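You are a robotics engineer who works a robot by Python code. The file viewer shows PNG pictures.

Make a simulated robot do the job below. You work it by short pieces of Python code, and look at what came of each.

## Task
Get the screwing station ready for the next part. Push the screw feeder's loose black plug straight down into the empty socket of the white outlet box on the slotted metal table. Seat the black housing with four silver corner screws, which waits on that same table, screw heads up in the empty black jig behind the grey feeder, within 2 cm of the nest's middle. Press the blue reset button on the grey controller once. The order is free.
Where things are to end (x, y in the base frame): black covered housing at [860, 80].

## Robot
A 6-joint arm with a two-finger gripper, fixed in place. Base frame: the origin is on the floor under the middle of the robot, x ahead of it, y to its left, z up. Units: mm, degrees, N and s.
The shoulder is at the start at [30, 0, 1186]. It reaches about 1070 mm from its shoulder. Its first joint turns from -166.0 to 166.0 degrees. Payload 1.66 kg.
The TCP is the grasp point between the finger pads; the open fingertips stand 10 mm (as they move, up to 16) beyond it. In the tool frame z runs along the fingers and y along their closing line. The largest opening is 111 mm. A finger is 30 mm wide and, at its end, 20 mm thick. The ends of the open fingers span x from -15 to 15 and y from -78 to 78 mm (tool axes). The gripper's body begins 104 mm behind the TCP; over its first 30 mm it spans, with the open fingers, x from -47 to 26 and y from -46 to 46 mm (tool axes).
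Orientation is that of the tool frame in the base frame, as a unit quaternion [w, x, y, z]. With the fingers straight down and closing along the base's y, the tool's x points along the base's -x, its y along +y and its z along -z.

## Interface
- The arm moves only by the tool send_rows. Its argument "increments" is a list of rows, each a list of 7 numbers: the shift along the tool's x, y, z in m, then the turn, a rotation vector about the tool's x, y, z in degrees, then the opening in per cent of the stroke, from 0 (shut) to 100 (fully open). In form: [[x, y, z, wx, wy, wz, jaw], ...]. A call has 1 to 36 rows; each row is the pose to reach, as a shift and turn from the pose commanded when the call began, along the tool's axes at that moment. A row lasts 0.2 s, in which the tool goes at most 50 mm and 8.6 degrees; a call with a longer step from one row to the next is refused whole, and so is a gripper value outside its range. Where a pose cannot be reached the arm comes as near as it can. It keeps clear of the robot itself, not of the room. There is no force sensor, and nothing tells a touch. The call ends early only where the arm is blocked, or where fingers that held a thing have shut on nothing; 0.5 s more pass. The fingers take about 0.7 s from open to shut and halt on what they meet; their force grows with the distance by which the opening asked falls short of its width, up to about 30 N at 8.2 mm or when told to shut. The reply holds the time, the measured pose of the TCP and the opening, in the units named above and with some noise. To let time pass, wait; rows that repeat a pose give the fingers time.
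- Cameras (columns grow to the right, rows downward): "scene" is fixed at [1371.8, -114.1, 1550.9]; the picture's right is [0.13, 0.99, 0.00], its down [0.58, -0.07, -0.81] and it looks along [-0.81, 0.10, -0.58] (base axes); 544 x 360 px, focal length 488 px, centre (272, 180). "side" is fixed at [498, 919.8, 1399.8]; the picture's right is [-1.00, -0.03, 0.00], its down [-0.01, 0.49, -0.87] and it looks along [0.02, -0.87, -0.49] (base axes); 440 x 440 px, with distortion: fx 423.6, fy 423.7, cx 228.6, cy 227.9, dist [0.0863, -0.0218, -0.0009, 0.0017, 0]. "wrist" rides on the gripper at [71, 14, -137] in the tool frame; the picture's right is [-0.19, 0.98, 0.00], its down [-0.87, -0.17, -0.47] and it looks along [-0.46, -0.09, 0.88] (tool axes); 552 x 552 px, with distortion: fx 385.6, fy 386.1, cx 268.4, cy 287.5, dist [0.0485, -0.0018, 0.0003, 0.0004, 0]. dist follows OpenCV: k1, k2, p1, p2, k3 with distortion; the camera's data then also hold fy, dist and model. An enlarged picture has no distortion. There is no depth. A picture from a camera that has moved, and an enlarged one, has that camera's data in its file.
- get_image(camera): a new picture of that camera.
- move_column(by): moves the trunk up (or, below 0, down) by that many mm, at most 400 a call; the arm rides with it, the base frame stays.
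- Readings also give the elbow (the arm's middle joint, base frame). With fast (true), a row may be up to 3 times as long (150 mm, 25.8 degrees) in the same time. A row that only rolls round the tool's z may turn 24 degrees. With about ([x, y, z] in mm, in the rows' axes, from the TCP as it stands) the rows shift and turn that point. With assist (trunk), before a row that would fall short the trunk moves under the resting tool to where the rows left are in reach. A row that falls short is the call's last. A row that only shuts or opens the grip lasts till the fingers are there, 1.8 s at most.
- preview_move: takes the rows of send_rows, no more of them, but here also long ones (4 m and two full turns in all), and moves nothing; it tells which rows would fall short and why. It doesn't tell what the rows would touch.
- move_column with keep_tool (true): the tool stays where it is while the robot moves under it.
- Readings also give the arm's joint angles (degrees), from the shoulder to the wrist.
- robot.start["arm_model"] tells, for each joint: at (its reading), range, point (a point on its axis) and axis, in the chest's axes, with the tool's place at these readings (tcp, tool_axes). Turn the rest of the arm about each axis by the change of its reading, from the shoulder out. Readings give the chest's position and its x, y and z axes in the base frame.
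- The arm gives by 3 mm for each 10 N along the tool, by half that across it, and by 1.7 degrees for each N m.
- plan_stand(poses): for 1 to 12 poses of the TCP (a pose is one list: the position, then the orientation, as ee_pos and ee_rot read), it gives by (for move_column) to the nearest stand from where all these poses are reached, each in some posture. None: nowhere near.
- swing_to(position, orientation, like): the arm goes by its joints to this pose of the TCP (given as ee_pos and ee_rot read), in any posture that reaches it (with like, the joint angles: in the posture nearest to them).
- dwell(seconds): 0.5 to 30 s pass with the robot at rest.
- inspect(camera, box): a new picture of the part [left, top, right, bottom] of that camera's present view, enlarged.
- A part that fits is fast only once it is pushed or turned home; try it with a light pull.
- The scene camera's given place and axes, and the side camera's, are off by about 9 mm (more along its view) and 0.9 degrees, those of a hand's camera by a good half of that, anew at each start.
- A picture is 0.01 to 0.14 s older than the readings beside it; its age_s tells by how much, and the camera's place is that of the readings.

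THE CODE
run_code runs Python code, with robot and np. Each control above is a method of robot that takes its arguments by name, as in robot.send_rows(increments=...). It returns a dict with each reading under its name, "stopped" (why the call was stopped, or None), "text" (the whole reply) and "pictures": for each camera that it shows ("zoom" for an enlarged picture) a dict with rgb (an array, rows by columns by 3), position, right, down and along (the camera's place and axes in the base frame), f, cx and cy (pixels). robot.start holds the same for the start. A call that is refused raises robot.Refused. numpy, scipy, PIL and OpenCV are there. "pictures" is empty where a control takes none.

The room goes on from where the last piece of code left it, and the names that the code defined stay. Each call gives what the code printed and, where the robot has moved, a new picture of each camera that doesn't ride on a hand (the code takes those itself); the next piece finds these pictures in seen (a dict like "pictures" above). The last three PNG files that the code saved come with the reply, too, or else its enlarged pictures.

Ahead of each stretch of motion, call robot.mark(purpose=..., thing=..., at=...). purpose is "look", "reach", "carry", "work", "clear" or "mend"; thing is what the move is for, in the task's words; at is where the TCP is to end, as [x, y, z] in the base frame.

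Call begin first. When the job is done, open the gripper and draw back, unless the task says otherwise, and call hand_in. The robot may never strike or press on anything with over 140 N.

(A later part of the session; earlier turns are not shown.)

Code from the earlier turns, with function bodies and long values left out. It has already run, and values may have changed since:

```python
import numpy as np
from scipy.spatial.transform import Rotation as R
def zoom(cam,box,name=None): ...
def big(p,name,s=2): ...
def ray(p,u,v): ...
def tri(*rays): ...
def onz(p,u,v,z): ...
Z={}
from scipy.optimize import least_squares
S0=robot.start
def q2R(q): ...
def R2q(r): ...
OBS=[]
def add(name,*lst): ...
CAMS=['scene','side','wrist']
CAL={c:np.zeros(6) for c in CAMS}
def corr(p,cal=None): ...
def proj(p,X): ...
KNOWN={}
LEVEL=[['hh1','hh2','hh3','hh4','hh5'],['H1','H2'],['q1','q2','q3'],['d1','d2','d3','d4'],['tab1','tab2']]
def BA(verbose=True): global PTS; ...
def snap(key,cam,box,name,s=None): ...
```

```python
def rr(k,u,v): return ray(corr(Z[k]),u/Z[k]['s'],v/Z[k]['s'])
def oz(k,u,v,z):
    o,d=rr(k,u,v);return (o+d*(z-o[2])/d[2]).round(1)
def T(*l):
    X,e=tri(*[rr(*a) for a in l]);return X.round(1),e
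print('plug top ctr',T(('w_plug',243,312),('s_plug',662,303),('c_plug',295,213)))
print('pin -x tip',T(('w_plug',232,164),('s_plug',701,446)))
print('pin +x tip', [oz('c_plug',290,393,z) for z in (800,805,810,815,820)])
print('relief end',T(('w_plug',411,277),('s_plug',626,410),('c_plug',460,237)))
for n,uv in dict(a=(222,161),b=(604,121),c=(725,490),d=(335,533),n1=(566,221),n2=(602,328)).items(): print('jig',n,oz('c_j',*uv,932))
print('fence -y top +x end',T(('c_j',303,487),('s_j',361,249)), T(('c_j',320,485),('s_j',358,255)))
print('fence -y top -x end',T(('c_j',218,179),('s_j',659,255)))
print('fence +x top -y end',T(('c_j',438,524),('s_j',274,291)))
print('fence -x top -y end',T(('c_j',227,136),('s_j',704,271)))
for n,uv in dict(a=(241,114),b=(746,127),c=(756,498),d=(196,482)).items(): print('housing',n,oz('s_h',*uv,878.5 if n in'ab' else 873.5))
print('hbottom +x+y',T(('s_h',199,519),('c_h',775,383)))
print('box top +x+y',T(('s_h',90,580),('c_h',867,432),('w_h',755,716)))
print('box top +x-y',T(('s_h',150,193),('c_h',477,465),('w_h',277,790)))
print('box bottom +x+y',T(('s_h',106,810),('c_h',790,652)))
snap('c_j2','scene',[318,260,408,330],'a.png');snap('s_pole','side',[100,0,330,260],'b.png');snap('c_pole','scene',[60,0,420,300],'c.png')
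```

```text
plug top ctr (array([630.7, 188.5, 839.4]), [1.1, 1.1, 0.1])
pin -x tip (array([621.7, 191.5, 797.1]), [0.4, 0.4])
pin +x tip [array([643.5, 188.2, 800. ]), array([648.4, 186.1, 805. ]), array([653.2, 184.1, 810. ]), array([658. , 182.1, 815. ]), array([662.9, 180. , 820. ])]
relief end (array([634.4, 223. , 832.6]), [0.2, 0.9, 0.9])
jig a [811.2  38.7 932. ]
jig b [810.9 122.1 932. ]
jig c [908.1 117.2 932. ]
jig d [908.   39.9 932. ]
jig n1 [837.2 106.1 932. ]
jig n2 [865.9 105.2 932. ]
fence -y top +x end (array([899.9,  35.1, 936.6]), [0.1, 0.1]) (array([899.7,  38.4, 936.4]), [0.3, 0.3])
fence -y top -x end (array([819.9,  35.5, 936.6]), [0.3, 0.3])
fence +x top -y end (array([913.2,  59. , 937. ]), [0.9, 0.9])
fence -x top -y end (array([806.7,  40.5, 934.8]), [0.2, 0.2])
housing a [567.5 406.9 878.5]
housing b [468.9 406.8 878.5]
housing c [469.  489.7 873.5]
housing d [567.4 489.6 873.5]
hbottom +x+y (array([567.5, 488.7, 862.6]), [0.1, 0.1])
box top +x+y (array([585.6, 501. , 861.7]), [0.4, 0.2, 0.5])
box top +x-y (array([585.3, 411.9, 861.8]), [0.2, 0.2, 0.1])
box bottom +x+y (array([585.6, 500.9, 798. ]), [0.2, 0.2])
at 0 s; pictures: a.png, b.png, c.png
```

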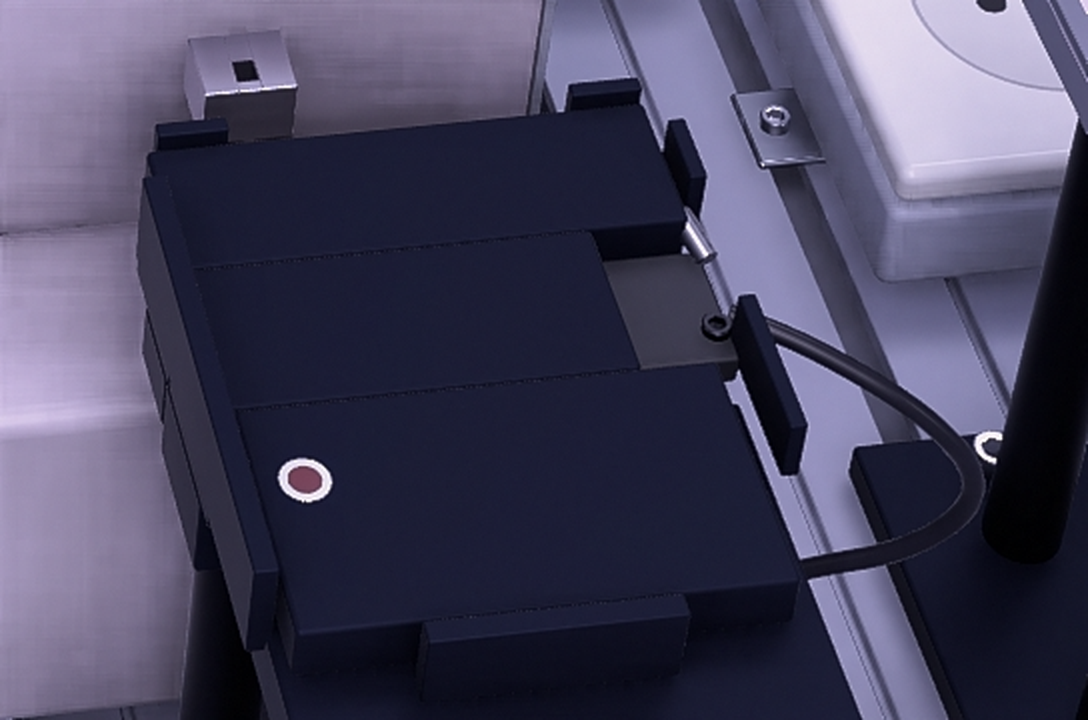

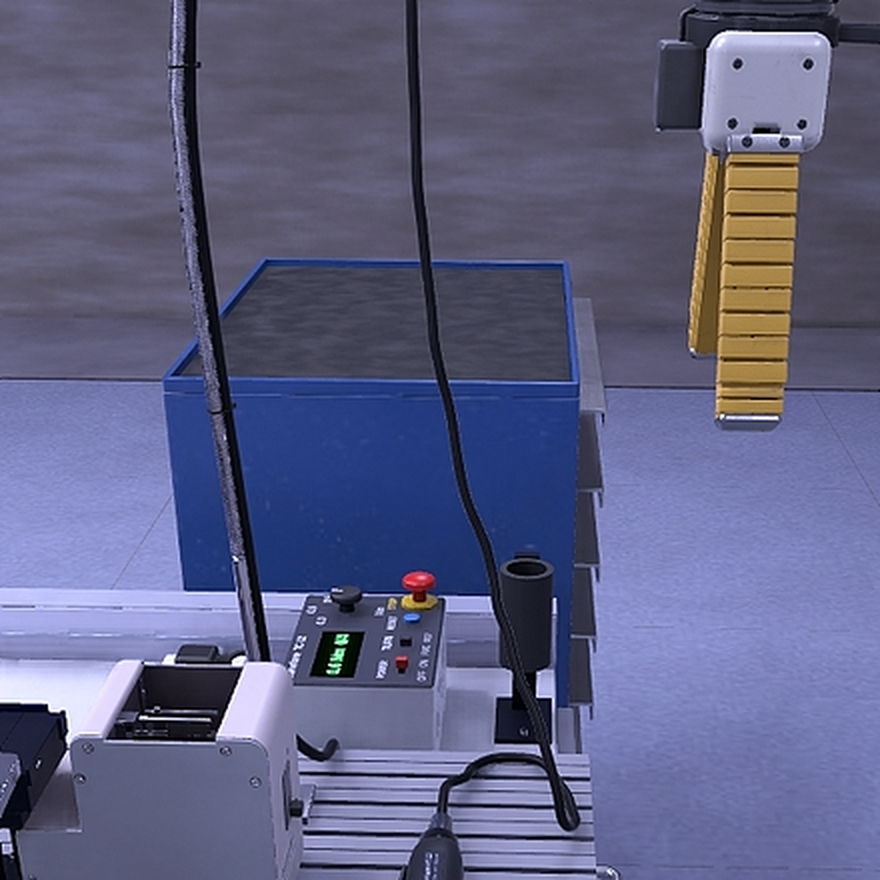

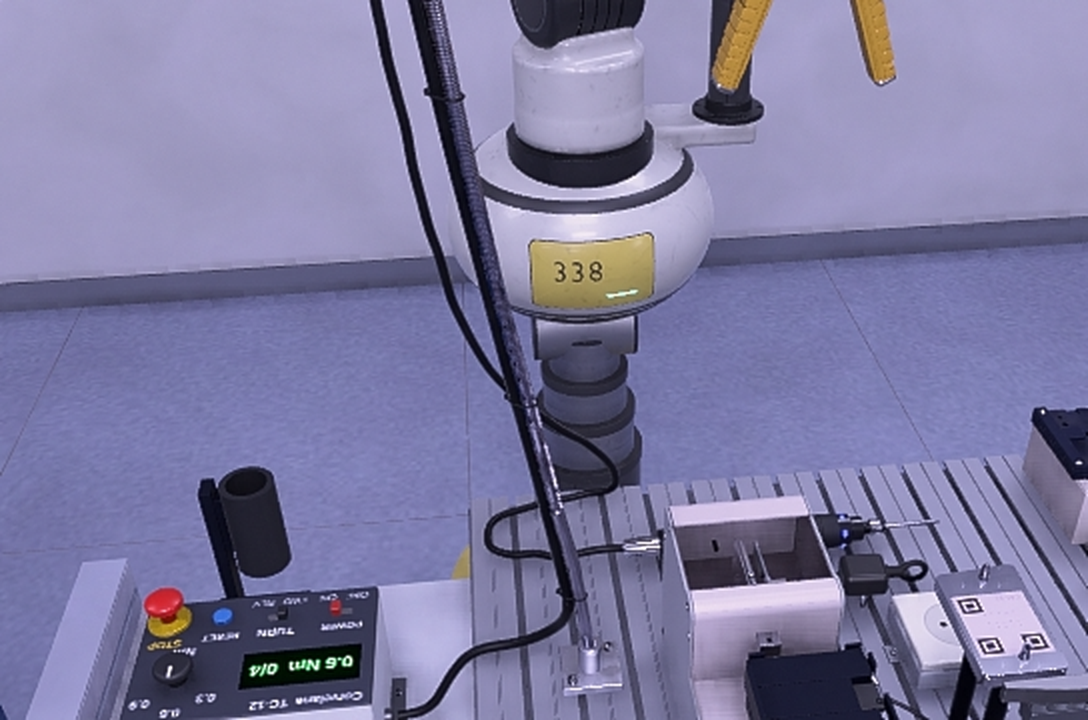

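```python
snap('w_p2','wrist',[285,272,345,332],'a.png');snap('s_p2','side',[150,265,205,320],'b.png');snap('c_p2','scene',[348,220,408,260],'c.png')
print('feeder top',T(('c_pole',838,583),('s_pole',72,735)),T(('c_pole',803,497),('s_pole',262,742)))
print('pole base',T(('c_pole',590,668),('w_f0',335,693)),'tie',T(('c_pole',445,95),('s_pole',184,66)),T(('c_pole',522,402),('s_pole',220,410)))
print('holster',T(('c_pole',245,483),('s_pole',526,569)))
cs=np.array([(375,0),(392,80),(412,170),(438,260),(465,335),(505,385),(560,425),(600,450),(616,478),(590,494)],float)
ss=np.array([(411,0),(414,100),(417,200),(428,310),(447,410),(465,500),(492,560),(505,640),(535,710),(555,780),(568,828)],float)
def dens(a,n=20): return np.concatenate([np.linspace(a[i],a[i+1],n,endpoint=False) for i in range(len(a)-1)])
for c in cs:
    b=min(((T(('c_pole',*c),('s_pole',*s))) for s in dens(ss)),key=lambda t:t[1][0]);print('cable',b)
```

```text
feeder top (array([775.6, 114.2, 959.4]), [3.9, 3.9]) (array([660.9, 114.6, 952.7]), [1.8, 1.8])
pole base (array([686.6, -63.3, 804.5]), [0.3, 0.3]) tie (array([ 725.8, -135.9, 1318.6]), [0.5, 0.5]) (array([ 714.5, -105. , 1100.9]), [0.3, 0.3])
holster (array([ 494.3, -358. ,  883.6]), [0.9, 0.9])
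cable (array([ 579.9, -178.9, 1332. ]), [0.3, 0.3])
cable (array([ 578.4, -174.5, 1277.8]), [0.6, 0.6])
cable (array([ 575.2, -168.6, 1211.4]), [0.7, 0.7])
cable (array([ 565.6, -158.1, 1135.1]), [0.2, 0.2])
cable (array([ 549.6, -144.1, 1058.1]), [0.2, 0.2])
cable (array([ 521.2, -115. ,  987.5]), [0.3, 0.3])
cable (array([504.6, -68.4, 929. ]), [0.1, 0.1])
cable (array([479.2, -29.8, 877.2]), [0.3, 0.3])
cable (array([464.6, -13.2, 830.3]), [0.1, 0.1])
cable (array([462.2, -39.2, 810.5]), [0.2, 0.2])
at 0 s; pictures: a.png, b.png, c.png
```

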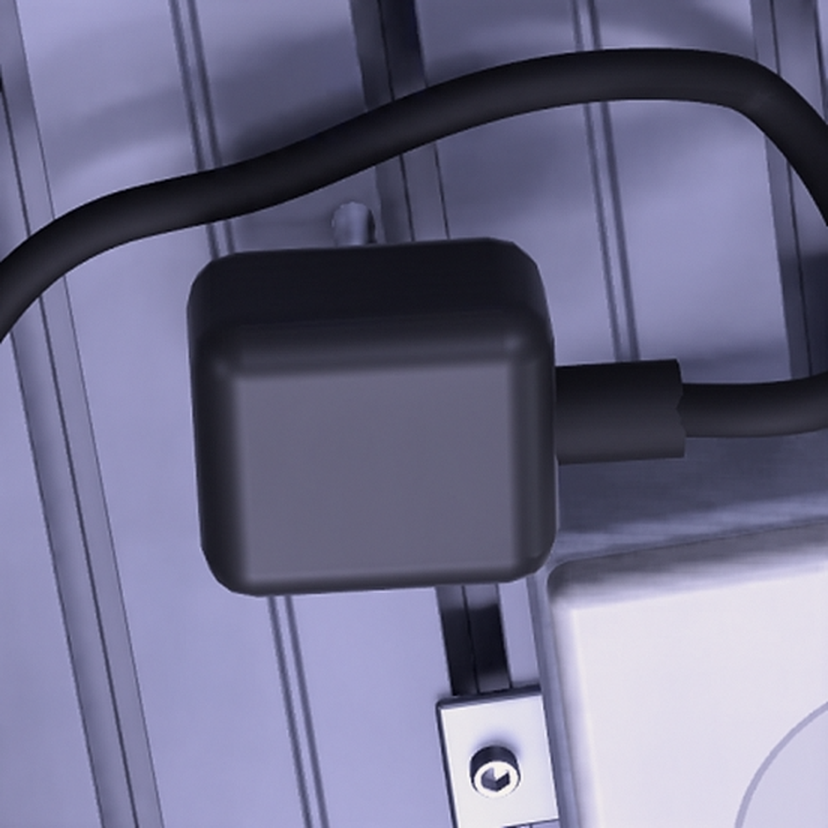

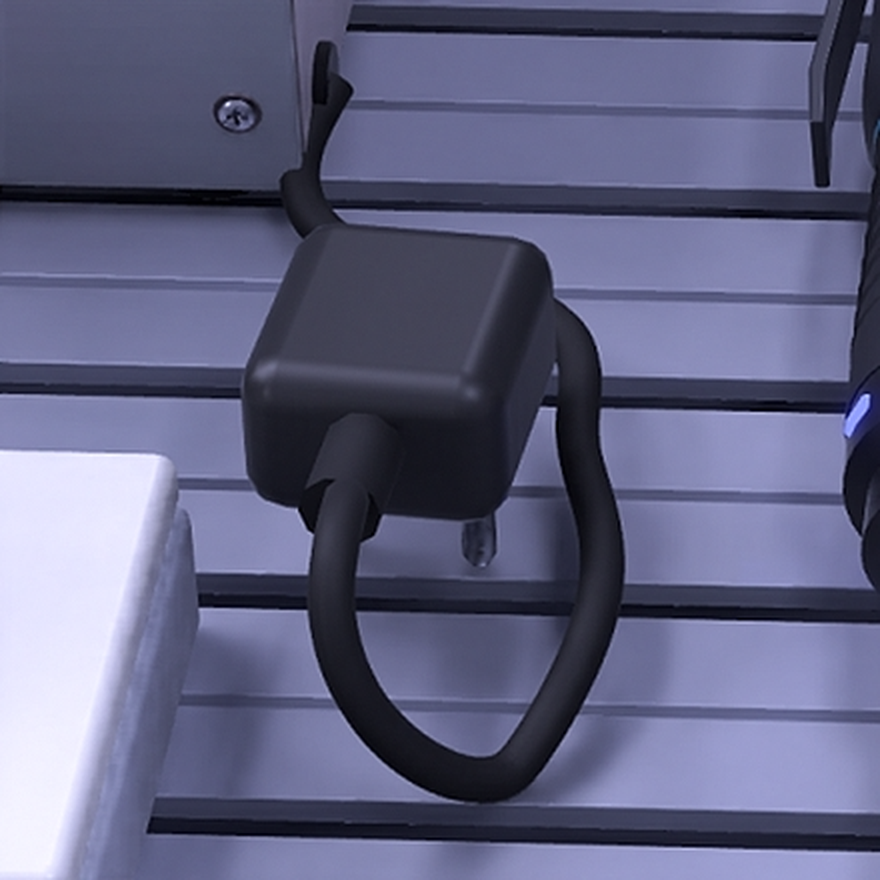

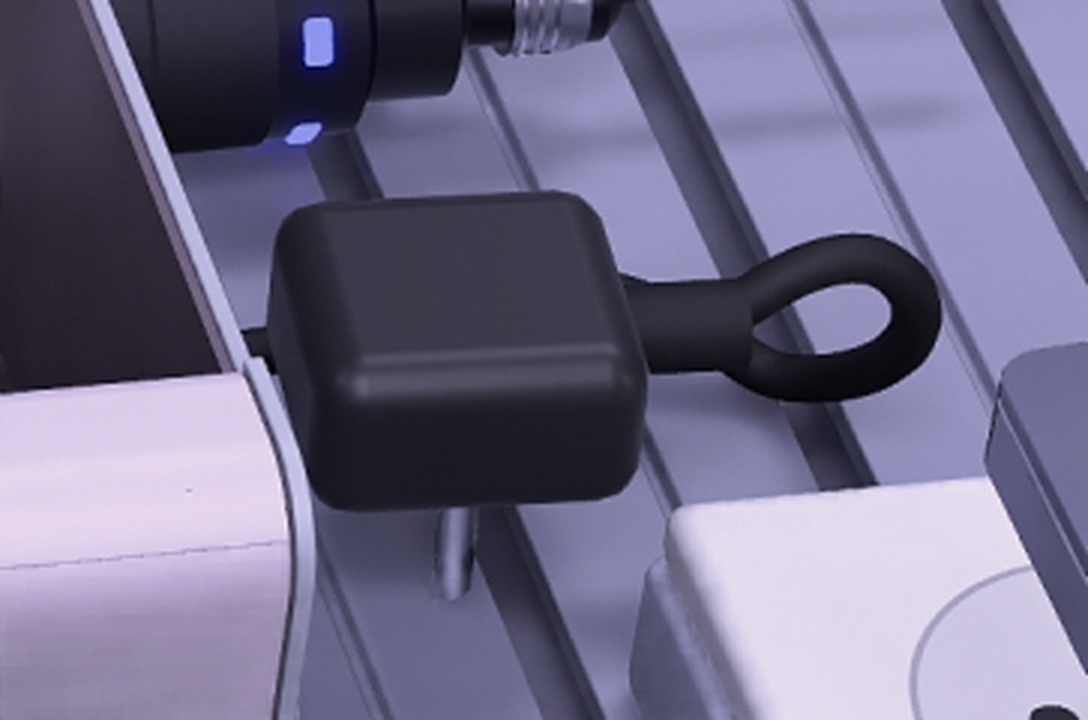

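```python
def sdbox(P,h,r):
    q=np.abs(P)-(h-r)
    return np.linalg.norm(np.maximum(q,0),axis=-1)+np.minimum(q.max(-1),0)-r
def raysd(o,d,c,Rm,h,r):
    t0=(c-o)@d;t=t0+np.linspace(-45,45,901)
    return sdbox((o+t[:,None]*d-c)@Rm,h,r).min()
SIL={'w_p2':[(260,250),(420,241),(490,238),(535,262),(551,320),(556,500),(550,560),(500,583),(380,590),(260,596),(212,575),(199,500),(191,380),(188,305),(205,265)],
's_p2':[(340,225),(430,230),(510,238),(545,260),(553,295),(550,375),(525,450),(503,505),(440,519),(280,502),(250,475),(243,400),(250,355),(280,290),(308,236)],
'c_p2':[(330,201),(450,195),(560,190),(598,215),(615,262),(646,390),(640,460),(620,493),(540,502),(370,511),(325,500),(303,455),(268,310),(274,245),(295,212)]}
def fitplug(SIL,x0,fixdim=None):
    rays=[rr(k,*uv) for k in SIL for uv in SIL[k]]
    def f(x):
        Rm=R.from_euler('ZYX',x[3:6],degrees=True).as_matrix()
        dm=x[6:] if fixdim is None else np.array(fixdim)
        return np.array([raysd(o,d,x[:3],Rm,dm[:3]/2,dm[3]) for o,d in rays])
    s=least_squares(f,np.array(x0 if fixdim is None else x0[:6],float),diff_step=None,x_scale=1,jac='3-point')
    print(s.x.round(2),'rms',np.sqrt(np.mean(s.fun**2)).round(2));return s.x
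PL=fitplug(SIL,[631,189,828,-8,0,0,36,38,24,4])
print(T(('w_p2',353,213),('s_p2',480,560)))
print([oz('c_p2',453,590,z) for z in (798,800)])
print('cord',T(('w_p2',760,90),('s_p2',495,778)),T(('w_p2',100,225),('s_p2',565,320)),'anchor',T(('w_f0',516,637),('s_p2',325,72)))
R0=q2R([0,0,1,0])
def ori(yaw=0,lean=0,roll=0):
    # lean>0: fingers point toward +x (before yaw)
    return R.from_euler('z',yaw,degrees=True)*R.from_euler('x',roll,degrees=True)*R.from_euler('y',-lean,degrees=True)*R0
print(ori(0,10).apply([0,0,1]))
for x,l in [(860,10),(860,14),(850,10),(845,8),(840,7),(835,5),(830,4),(825,2),(820,0)]:
    print(x,l,robot.plan_stand(poses=[[x,80,950]+R2q(ori(0,l)),[x,80,990]+R2q(ori(0,l))])['text'])
print(robot.plan_stand(poses=[[631,189,835]+R2q(ori(-98)),[700,248,845]+R2q(ori(0)),[500,447,880]+R2q(ori(0,7)),[603,-375,835]+R2q(ori(0))])['text'])
```

```text
[631.04 189.17 828.87  -5.3   -0.85   2.29  35.79  39.59  23.86   6.  ] rms 0.16
(array([621.6, 191.2, 798.5]), [0.0, 0.0])
[array([640.3, 189.7, 798. ]), array([642.3, 188.9, 800. ])]
cord (array([613.1, 238.8, 801.4]), [0.4, 0.4]) (array([610.8, 162.1, 815.9]), [2.2, 2.2]) anchor (array([655.1,  98.7, 812.9]), [0.6, 0.6])
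[ 0.17364818  0.         -0.98480775]
860 10 by: None
860 14 by: 0.0
850 10 by: None
845 8 by: None
840 7 by: None
835 5 by: None
830 4 by: None
825 2 by: None
820 0 by: None
by: 0.0
at 0 s; pictures: scene, side
```

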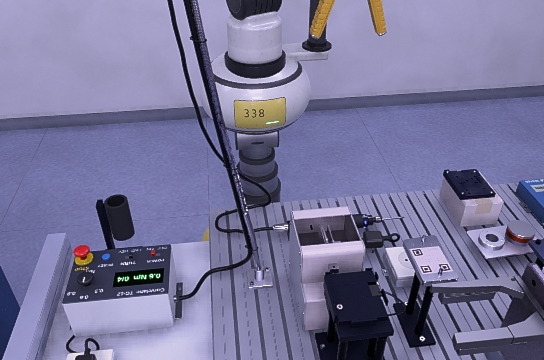

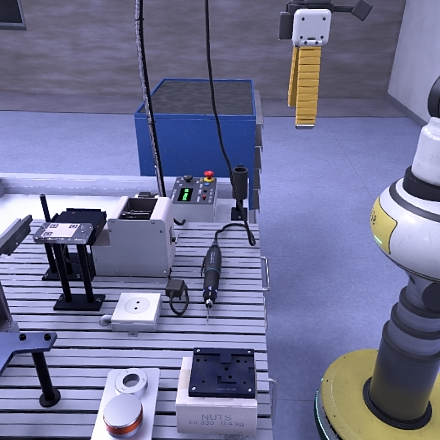

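```python
for x in (860,850,845,840,835,830):
    for l in range(3,16):
        b=robot.plan_stand(poses=[[x,80,950]+R2q(ori(0,l)),[x,80,980]+R2q(ori(0,l))])
        if b.get('by') is not None: print(x,l,b['text']);break
CMD={'p':np.array([394.1,163.6,1203.4]),'r':R0,'j':100.}
CMD['p']=np.array(S0['ee_pos'])
def rows_for(poses):
    Ri=CMD['r'].inv()
    return [[*(Ri.apply(np.array(p)-CMD['p'])/1000).tolist(),*np.degrees((Ri*r).as_rotvec()).tolist(),float(j)] for p,r,j in poses]
def path(wps,v=35,w=7,ease=True):
    """smooth path through waypoints (p,r,jaw)"""
    from scipy.interpolate import PchipInterpolator
    W=[(CMD['p'],CMD['r'],CMD['j'])]+[(np.array(p,float),r,j) for p,r,j in wps]
    t=[0];rv=[np.zeros(3)]
    for a,b in zip(W,W[1:]):
        t.append(t[-1]+max(np.linalg.norm(b[0]-a[0])/v,np.degrees((a[1].inv()*b[1]).magnitude())/w,0.3))
        rv.append((W[0][1].inv()*b[1]).as_rotvec())
    Y=np.array([np.r_[a[0],q,a[2]] for a,q in zip(W,rv)])
    I=PchipInterpolator(t,Y)
    n=int(np.ceil(t[-1]))+(2 if ease else 0)
    sp=np.ones(n)
    if ease:
        k=np.arange(n);sp=np.minimum(1,np.minimum((k+1)/3,(n-k)/3))
        while sp.sum()<t[-1]:
            n+=1;k=np.arange(n);sp=np.minimum(1,np.minimum((k+1)/3,(n-k)/3))
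    ts=np.cumsum(sp)/sp.sum()*t[-1]
    return [(y[:3],W[0][1]*R.from_rotvec(y[3:6]),float(np.clip(y[6],0,100))) for y in I(ts)]
def show(r):
    global LAST;LAST=r
    e=np.degrees((q2R(r['ee_rot'])*CMD['r'].inv()).as_rotvec())
    print('t',r['time_s'],'pos',r['ee_pos'],'err',(np.array(r['ee_pos'])-CMD['p']).round(1),'roterr',e.round(2),'w',r['gripper_width'],'stop',r['stopped'],'J',r['joint angles'],'chest',r['chest position'])
def send(poses):
    for i in range(0,len(poses),36):
        ch=poses[i:i+36]
        r=robot.send_rows(increments=rows_for(ch))
        CMD['p'],CMD['r'],CMD['j']=np.array(ch[-1][0],float),ch[-1][1],ch[-1][2]
        show(r)
        if r['stopped']: print(r['text']);break
    return r
def prev(poses): print(len(poses),robot.preview_move(increments=rows_for(poses[:36]))['text'])
P1=path([([631,189,900],ori(-96),62)])
prev(P1)
prev(path([([631,189,900],ori(-96),62),([631,189,836],ori(-96),62),([631,189,890],ori(-96),62),([700,248,890],ori(0),62),([700,248,840],ori(0),62)],v=100,w=20))
```

```text
860 14 by: 0.0
850 11 by: 0.0
845 10 by: 0.0
840 9 by: 0.0
835 8 by: 0.0
830 7 by: 0.0
16 every row is in reach
14 every row is in reach
at 0 s; pictures: scene, side
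```

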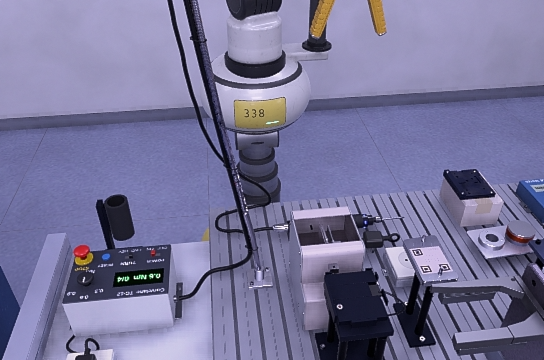

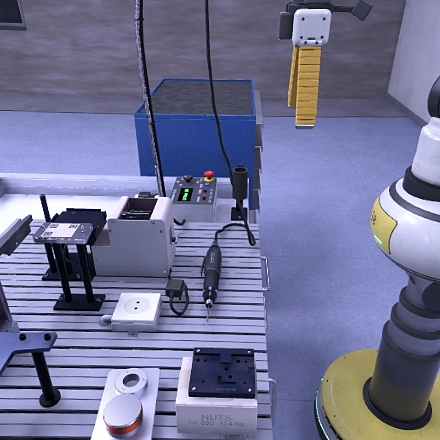

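```python
robot.mark(purpose='reach',thing="screw feeder's loose black plug",at=[631,189,837])
P1=path([([615,189,985],ori(-80),60),([631,189,890],ori(-96),54)])
r=send(P1)
snap('w1','wrist',[0,0,552,552],'a.png',2);snap('s1','side',[105,215,225,335],'b.png');snap('c1','scene',[325,185,460,275],'c.png')
```

```text
t 4.0 pos [631.2, 188.6, 888.6] err [ 0.2 -0.4 -1.4] roterr [-0.07  0.25  0.25] w 60.0 stop None J [-17.4, 54.9, 0.0, 139.5, 0.0, 90.2, 113.2] chest [-0.2, -0.5, 1185.0]
at 4 s; pictures: scene, side, a.png, b.png, c.png
```

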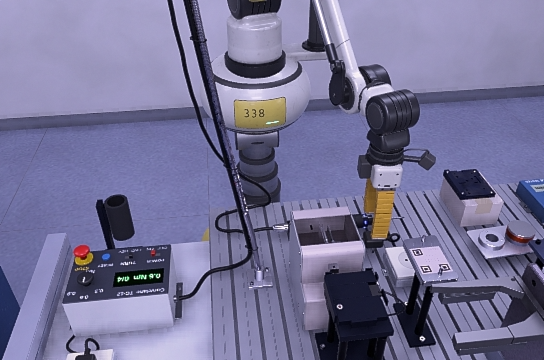

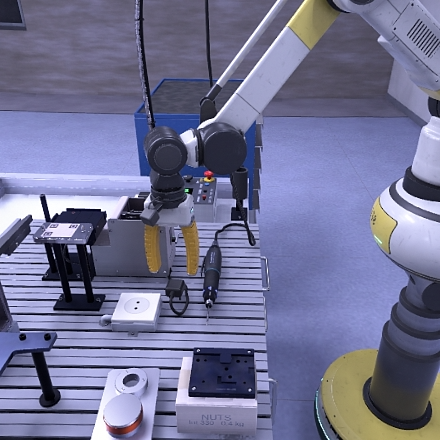

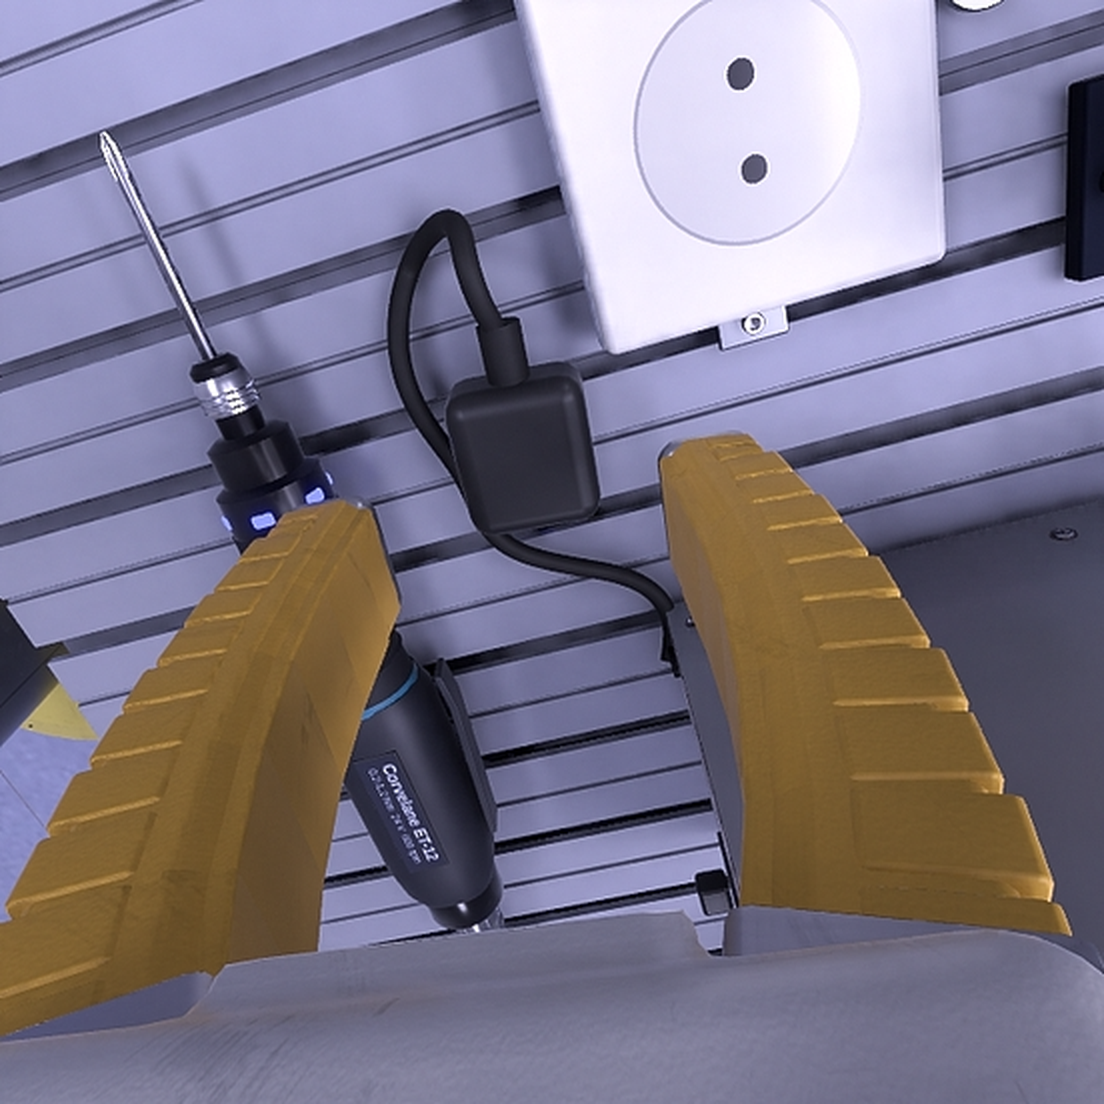

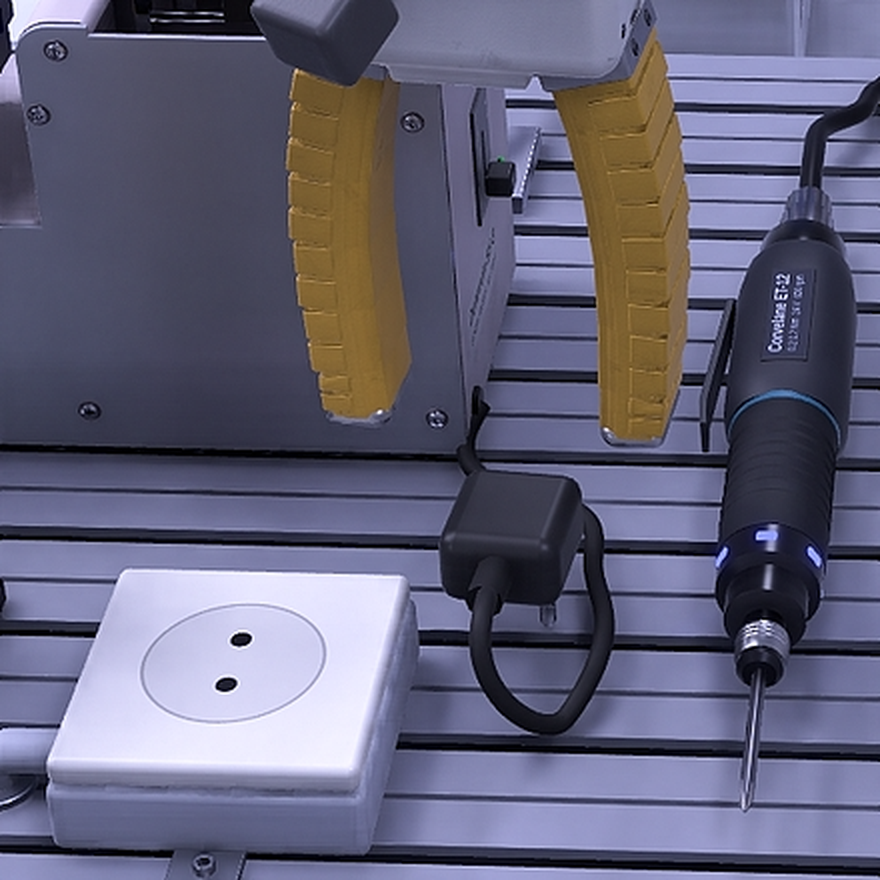

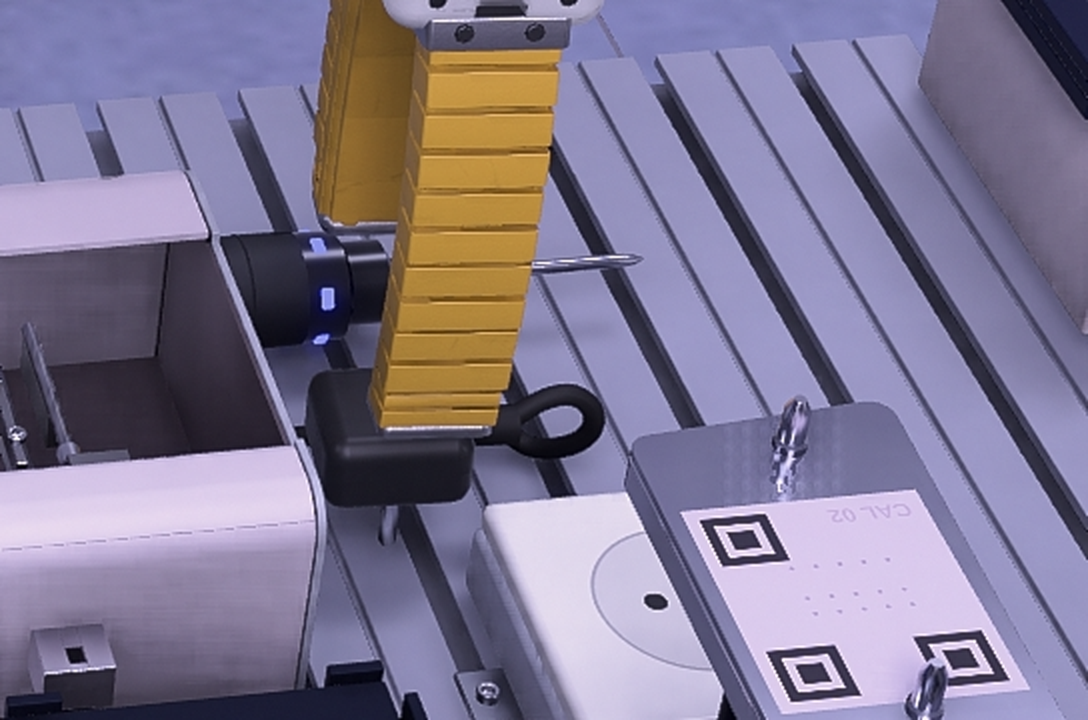

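```python
def snap(key,cam,box,name=None,s=None):
    r=robot.inspect(camera=cam,box=[int(b) for b in box]);p=r['pictures']['zoom']
    p['cam']=cam;p['s']=s or (1.5 if cam=='wrist' else 2);Z[key]=p
    src=r if 'ee_pos' in r else LAST
    p['tp']=np.array(src['ee_pos']);p['tr']=q2R(src['ee_rot'])
    if name: big(p,name,p['s'])
    return p
for i in range(4):
    r=robot.get_image(camera='wrist');print(r.get('ee_pos'),r.get('ee_rot'),r['pictures']['wrist']['position'],r['pictures']['wrist']['along'])
def pj(k,X): return (proj(corr(Z[k]),X)*Z[k]['s']).round(1)
for n in ['H1','H2','tab1']: print(n,pj('w1',PTS[n]))
add('H1',('w1',754,168));add('H2',('w1',740.5,73.5));add('tab1',('w1',754,322))
add('sdtip',('w1',103,131),('s1',745,811),('c1',642,259),('w_f0',746,486))
add('fs1',('w1',1063,534),('s1',90,410))
add('fs2',('w1',688,623),('s1',436,418))
BA()
snap('c1g','scene',[360,155,420,195],'a.png');snap('s1g','side',[140,235,205,300],'b.png');snap('w1g','wrist',[140,130,400,390],'c.png',2)
```

```text
None None [ 653.   258.2 1026.7] [-0.1375 -0.4522 -0.8813]
None None [ 653.   258.2 1026.7] [-0.1375 -0.4522 -0.8813]
None None [ 653.   258.2 1026.7] [-0.1375 -0.4522 -0.8813]
None None [ 653.   258.2 1026.7] [-0.1375 -0.4522 -0.8813]
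H1 [757.4 187.5]
H2 [744.8  93.9]
tab1 [755.2 337.8]
  res sdtip w_f0 [ 1.3 -0.7]
  res fs2 w1 [ 1.  -0.6]
scene [-0.89 -2.74  0.73 -0.67 -0.44  0.31] [3.44 3.93 4.61 0.19 0.19 0.19]
side [-4.05  4.32  7.58 -0.03  0.3  -0.31] [3.4  3.6  4.34 0.17 0.21 0.2 ]
wrist [ 3.24  1.2  -1.1   0.01  0.2  -0.36] [1.52 2.12 3.07 0.17 0.18 0.2 ]
H1 [701.2 240.1 828.6] [1.3 1.2 3.3]
H2 [701.3 259.  828.6] [1.4 1.2 3.3]
d1 [ 686.1 -350.3  818. ] [2.2 2.2 3.9]
d2 [ 646.3 -350.5  818.1] [2.2 2.1 3.9]
d3 [ 646.5 -252.6  818.1] [1.9 1.7 3.8]
d4 [ 686.3 -252.3  818.2] [1.9 1.7 3.8]
estop [ 599.2 -419.1  845.5] [2.3 2.4 4. ]
fs1 [775.3 119.3 818.9] [1.9 1.6 3.6]
fs2 [665.2 120.6 819.8] [1.3 1.9 3.8]
hA [478.1 414.1 876.6] [1.2 1.6 3.4]
hB [478.4 483.5 871.3] [1.4 1.9 3.4]
hC [561.2 413.9 876.7] [1.3 1.6 3.3]
hD [561.3 483.4 871.5] [1.5 1.9 3.4]
hh1 [514.2 446.6 872.4] [1.4 1.7 3.4]
hh2 [548.3 471.5 872.4] [1.5 1.8 3.4]
hh3 [486.4 471.5 872.4] [1.4 1.8 3.4]
hh4 [560.  430.6 872.4] [1.4 1.7 3.4]
hh5 [484.2 430.7 872.4] [1.3 1.7 3.4]
jdot [880.3  50.  931.5] [1.9 1.3 3.3]
knob [ 669.3 -401.8  836.4] [2.3 2.4 4. ]
q1 [823.7 191.5 976.9] [1.7 1.4 3.2]
q2 [861.3 191.7 976.8] [1.8 1.5 3.2]
q3 [861.8 222.5 976.9] [1.9 1.5 3.2]
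reset [ 603.3 -373.3  824.3] [2.2 2.2 4. ]
sdtip [557.9 289.3 815.2] [1.1 1.2 3.4]
tab1 [701.2 199.7 801.6] [1.3 1.1 3.4]
tab2 [701.  299.5 801.9] [1.5 1.4 3.4]
turn [ 605.3 -321.6  826.9] [2.  2.  3.9]
at 4 s; pictures: a.png, b.png, c.png
```

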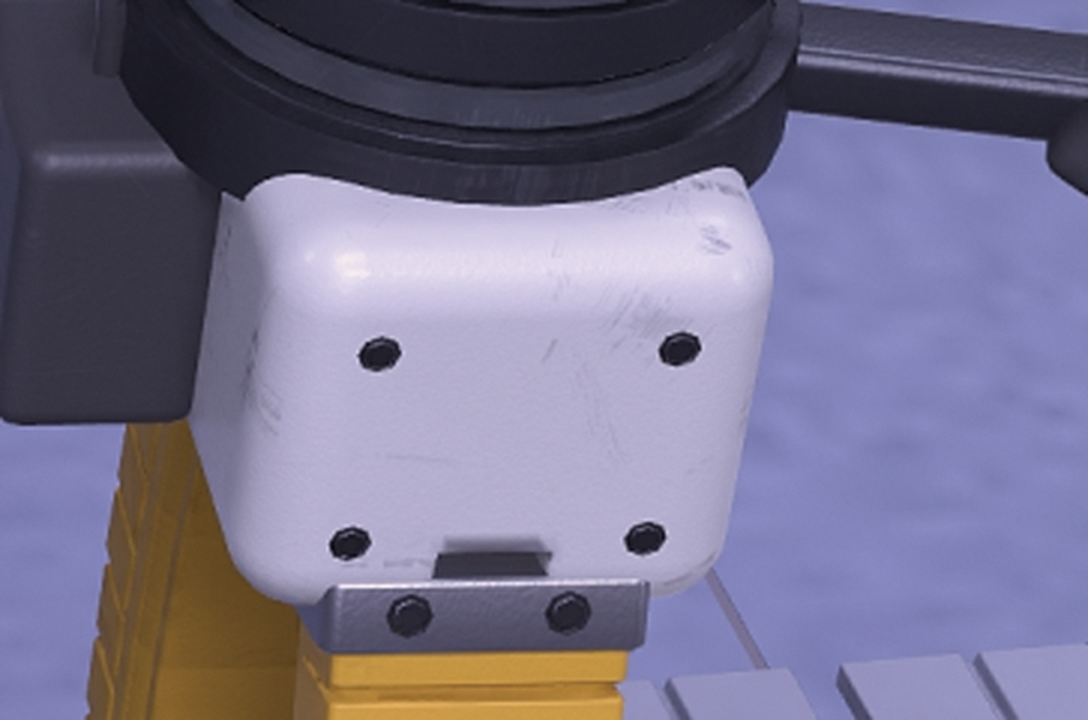

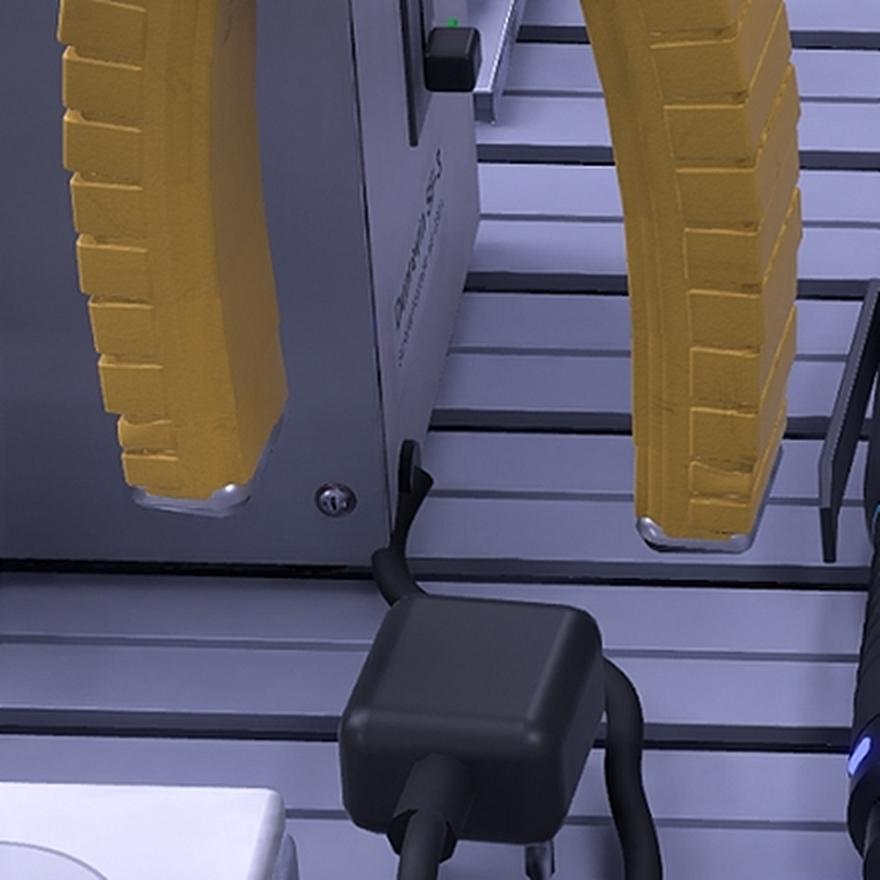

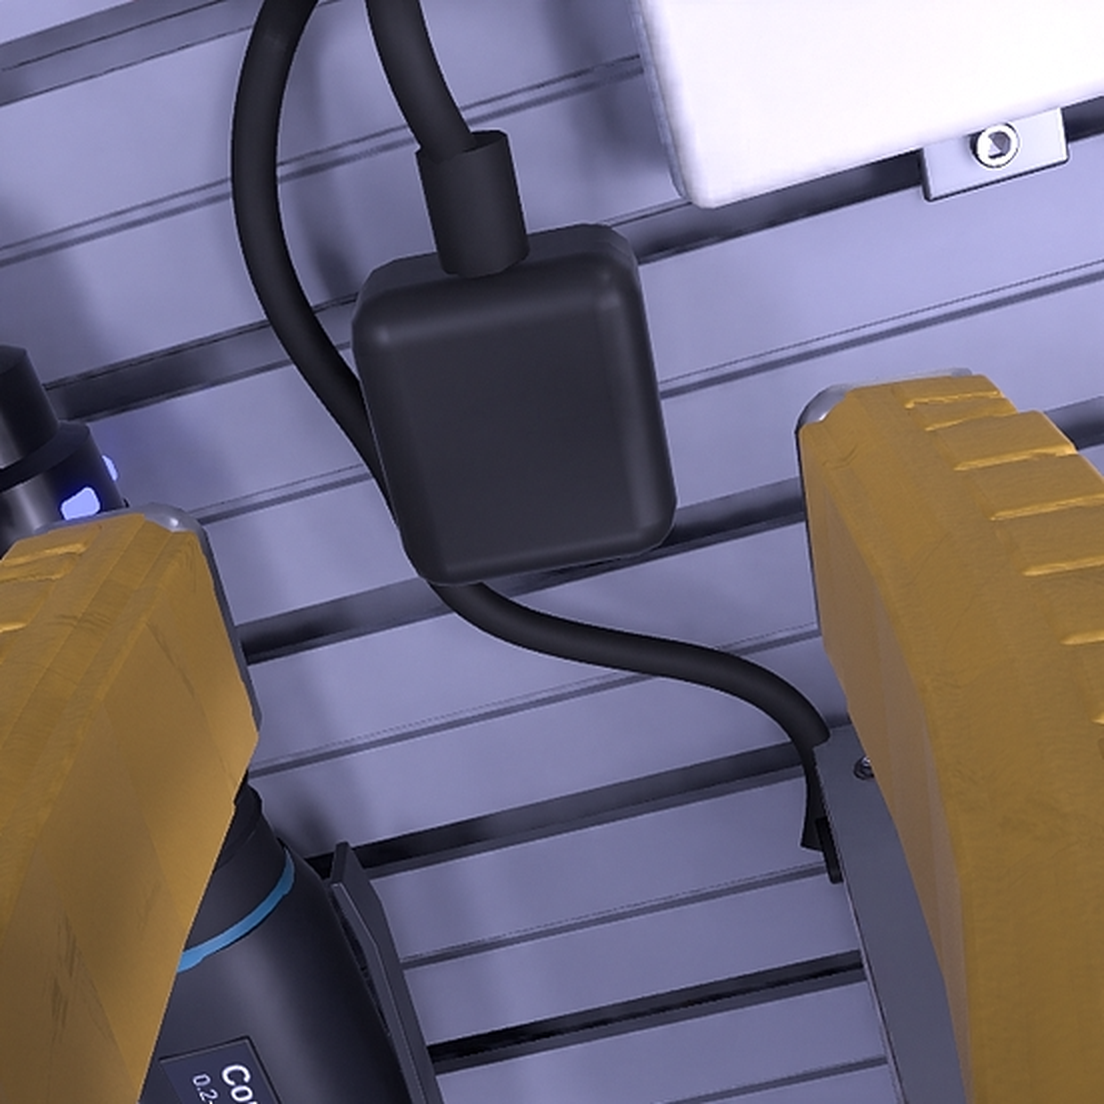

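```python
POSE={0:(np.array(S0['ee_pos']),q2R(S0['ee_rot'])),1:(np.array(LAST['ee_pos']),q2R(LAST['ee_rot']))}
for k in Z: Z[k]['pose']=1 if k in('w1','s1','c1','c1g','s1g','w1g') else 0
CUR=1
def newpose():
    global CUR
    CUR=max(POSE)+1;POSE[CUR]=(np.array(LAST['ee_pos']),q2R(LAST['ee_rot']))
def snap(key,cam,box,name=None,s=2):
    p=robot.inspect(camera=cam,box=[int(b) for b in box])['pictures']['zoom']
    p['cam']=cam;p['s']=s;Z[key]=p;p['pose']=CUR
    if name: big(p,name,p['s'])
    return p
for k in ('w_f0','w1'):
    tp,tr=POSE[Z[k]['pose']];print(tr.inv().apply(Z[k]['position']-tp).round(2),tr.inv().apply(Z[k]['along']).round(4),tr.inv().apply(Z[k]['right']).round(4))
add('T_um',('c1g',380,353),('s_pole',738,64));add('T_up',('c1g',679,349),('s_pole',808,64))
add('T_lm',('c1g',350,543),('s_pole',732,123));add('T_lp',('c1g',645,537),('s_pole',802,124))
add('T_f60m',('w1g',178,518),('s1g',648,533));add('T_f60p',('w1g',820,405),('s1g',234,495))
SYM=[('T_um','T_up',0,.3),('T_lm','T_lp',0,.3),('T_f60m','T_f60p',1,.7)]
LEVEL.append(['fs1','fs2'])
PC={}
def corr(p,cal=None,pc=None):
    cal=CAL[p['cam']] if cal is None else cal
    if '_M' not in p:
        M=np.array([p['right'],p['down'],p['along']],float).T
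        U,_,Vt=np.linalg.svd(M);p['_M']=U@Vt
    M=p['_M']
    M2=M@R.from_rotvec(np.radians(cal[3:])).as_matrix();pos=np.array(p['position'])+M@cal[:3]
    if p['cam']=='wrist':
        d=(PC if pc is None else pc).get(p['pose'])
        if d is not None:
            tp=POSE[p['pose']][0];D=R.from_rotvec(np.radians(d[3:])).as_matrix()
            pos=tp+d[:3]+D@(pos-tp);M2=D@M2
    q=dict(p);q['position']=pos;q['right'],q['down'],q['along']=M2.T
    return q
def toolpose(i,pc=None):
    tp,tr=POSE[i];d=(PC if pc is None else pc).get(i,np.zeros(6))
    return tp+d[:3],R.from_rotvec(np.radians(d[3:]))*tr
def BA(show=None):
    global PTS
    names=sorted({o[0] for o in OBS});keys={o[1] for o in OBS};ids=sorted({Z[k]['pose'] for k in keys})
    X0=[]
    for n in names:
        rs=[]
        for m,k,u,v in OBS:
            if m==n:
                o,d=ray(corr(Z[k]),u,v)
                if n[:2]=='T_':
                    tp,tr=toolpose(Z[k]['pose']);o,d=tr.inv().apply(o-tp),tr.inv().apply(d)
                rs.append((o,d))
        X0.append(tri(*rs)[0])
    n0=18+6*len(ids)
    x0=np.r_[np.concatenate([CAL[c] for c in CAMS]),np.concatenate([PC.get(i,np.zeros(6)) for i in ids]),np.concatenate(X0)]
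    sig={'scene':[5,5,9,.55,.55,.55],'side':[5,5,9,.55,.55,.55],'wrist':[3,3,5,.3,.3,.3]}
    def f(x,sh=False):
        cal={c:x[6*i:6*i+6] for i,c in enumerate(CAMS)};pc={j:x[18+6*i:24+6*i] for i,j in enumerate(ids)}
        P=dict(zip(names,x[n0:].reshape(-1,3)))
        C={k:corr(Z[k],cal[Z[k]['cam']],pc) for k in keys};TP={i:toolpose(i,pc) for i in ids}
        r=[cal[c]/sig[c] for c in CAMS]+[pc[i]/np.array([.3,.3,.3,.07,.07,.07]) for i in ids]
        for n,k,u,v in OBS:
            X=P[n]
            if n[:2]=='T_': tp,tr=TP[Z[k]['pose']];X=tp+tr.apply(X)
            dist=np.linalg.norm(X-C[k]['position'])
            e=(proj(C[k],X)-[u,v])/C[k]['f']*dist
            if sh and np.abs(e).max()>0.7: print('  res',n,k,e.round(1))
            r.append(e/np.hypot(0.25,0.7*dist/C[k]['f']))
        for a,b,ax,s_ in SYM:
            m=np.ones(3);m[ax]=-1;r.append((P[a]*m-P[b])/s_)
        for L in LEVEL:
            z=np.array([P[n][2] for n in L if n in P]); r.append((z-z.mean())/0.3)
        return np.concatenate(r)
    s=least_squares(f,x0,loss='soft_l1',f_scale=2,max_nfev=15)
    f(s.x,True)
    for i,c in enumerate(CAMS): CAL[c]=s.x[6*i:6*i+6]
    for i,j in enumerate(ids): PC[j]=s.x[18+6*i:24+6*i]
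    PTS=dict(zip(names,s.x[n0:].reshape(-1,3)))
    sd=np.sqrt(np.diag(np.linalg.inv(s.jac.T@s.jac)))
    for i,c in enumerate(CAMS): print(c,CAL[c].round(2),sd[6*i:6*i+6].round(2))
    print({j:PC[j].round(2).tolist() for j in ids})
    for i,n in enumerate(names):
        if show is None or any(n.startswith(a) for a in show): print(n,PTS[n].round(1),sd[n0+3*i:n0+3+3*i].round(1))
BA(['T_','H','hA','hD','jdot','reset'])
SIL['w1g']=[(400,259),(560,228),(600,224),(630,250),(648,330),(665,430),(677,505),(660,542),(540,571),(450,584),(412,563),(385,470),(353,330),(362,285)]
PL=fitplug(SIL,PL)
print(T(('w_p2',353,213),('s_p2',480,560)));print([oz('c_p2',453,590,z) for z in (797,799)])
cs=np.array([(255,150),(275,270),(325,370),(370,440)],float)
ss=np.array([(0,310),(100,225),(230,190),(330,155),(420,118),(520,87),(640,73),(760,90)],float)
for c in cs: print('cord',min(((T(('w1g',*c),('w_p2',*s))) for s in dens(ss)),key=lambda t:t[1][0]))
```

```text
[  70.2   14.3 -137.2] [-0.4635 -0.091   0.8814] [-0.1897  0.9818  0.0015]
[  71.21   14.14 -138.28] [-0.4623 -0.0878  0.8824] [-0.1887  0.982  -0.0011]
  res sdtip w_f0 [ 1.8 -1.3]
  res fs2 w1 [ 1.  -0.5]
  res fs2 s1 [ 1.4 -0.2]
scene [-3.72 -1.19  2.78 -0.63 -0.29  0.19] [2.73 3.32 3.95 0.14 0.16 0.17]
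side [-1.77  2.99  6.94 -0.2   0.23 -0.19] [2.56 3.22 3.9  0.14 0.18 0.11]
wrist [ 1.37  1.62 -1.17  0.16  0.35 -0.36] [0.73 1.86 2.89 0.12 0.13 0.18]
{0: [-0.0, 0.03, 0.02, 0.0, 0.02, 0.02], 1: [0.0, -0.02, -0.01, -0.01, -0.01, 0.0]}
H1 [700.4 240.5 827.5] [0.7 1.  3.3]
H2 [700.5 259.4 827.5] [0.7 1.1 3.3]
T_f60m [ 13.1 -32.5  14.7] [1.1 0.4 3.2]
T_f60p [13.1 32.6 14.1] [1.1 0.4 3.3]
T_lm [ -15.4   42.2 -116.2] [0.2 2.8 3.5]
T_lp [  15.3   42.2 -116.2] [0.2 2.8 3.5]
T_um [ -15.3   42.  -140.2] [0.2 2.8 3.5]
T_up [  15.3   42.  -140.1] [0.2 2.8 3.5]
hA [477.1 414.6 875.7] [0.9 1.3 3.3]
hD [560.3 484.1 870.9] [1.  1.5 3.3]
jdot [879.8  49.6 930.4] [1.3 1.  3.2]
reset [ 602.4 -372.7  821.7] [2.  2.1 3.8]
[631.4  191.14 826.85  -5.23  -0.46   2.36  35.66  39.49  23.84   5.94] rms 0.19
(array([622. , 193.3, 796.4]), [0.1, 0.1])
[array([641.8, 191.3, 797. ]), array([643.7, 190.5, 799. ])]
cord (array([605.6, 227.3, 804.8]), [0.1, 0.1])
cord (array([603.4, 212.4, 808.2]), [0.0, 0.0])
cord (array([605.4, 197.8, 809.6]), [0.0, 0.0])
cord (array([608. , 186.6, 809.7]), [0.1, 0.1])
at 4 s; pictures: none, as the robot has not moved
```

```python
a=np.array([-0.4629,-0.0894,0.8819]);a/=np.linalg.norm(a);rt=np.array([a[1],-a[0],0]);rt/=np.linalg.norm(rt)
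HE_R=R.from_matrix(np.array([rt,np.cross(a,rt),a]).T);HE_p=np.array([71.0,14.0,-137.2])
def tool_from_cam(p):
    M=np.array([p['right'],p['down'],p['along']],float).T
    tr=R.from_matrix(M)*HE_R.inv();return np.array(p['position'])-tr.apply(HE_p),tr
POSE[0]=tool_from_cam(Z['w_f0']);POSE[1]=tool_from_cam(Z['w1'])
print(POSE[0][0],POSE[1][0],np.degrees((POSE[1][1]*CMD['r'].inv()).as_rotvec()))
def newpose():
    global CUR
    CUR=max(POSE)+1;POSE[CUR]=tool_from_cam(robot.get_image(camera='wrist')['pictures']['wrist'])
    print('pose',CUR,POSE[CUR][0].round(1),'err',(POSE[CUR][0]-CMD['p']).round(1),np.degrees((POSE[CUR][1]*CMD['r'].inv()).as_rotvec()).round(2))
Rg=ori(-95.3,-2.3);print(Rg.apply([0,0,1]))
G=np.array([631.4,190.8,835.3])
robot.mark(purpose='reach',thing="screw feeder's loose black plug",at=G.tolist())
send(path([([631.4,190,860],Rg,50),(G,Rg,47)],v=20)+[(G,Rg,0)])
newpose()
snap('w2','wrist',[110,130,410,430],'a.png');snap('s2','side',[145,255,210,320],'b.png');snap('c2','scene',[345,215,420,265],'c.png')
```

```text
[ 394.19436918  163.65856643 1203.47373614] [631.61231851 188.86546064 889.60102578] [-0.03133651  0.16935859  0.29999661]
[ 0.003707    0.03996022 -0.9991944 ]
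t 7.1 pos [632.9, 192.3, 836.6] err [1.5 1.5 1.3] roterr [-0.11  0.03  0.11] w 31.5 stop None J [-16.8, 61.1, 0.0, 144.5, 2.0, 89.2, 112.0] chest [-0.5, -0.6, 1185.0]
pose 2 [632.9 191.5 836.5] err [1.5 0.7 1.2] [-0.25  0.04  0.04]
at 7 s; pictures: scene, side, a.png, b.png, c.png
```

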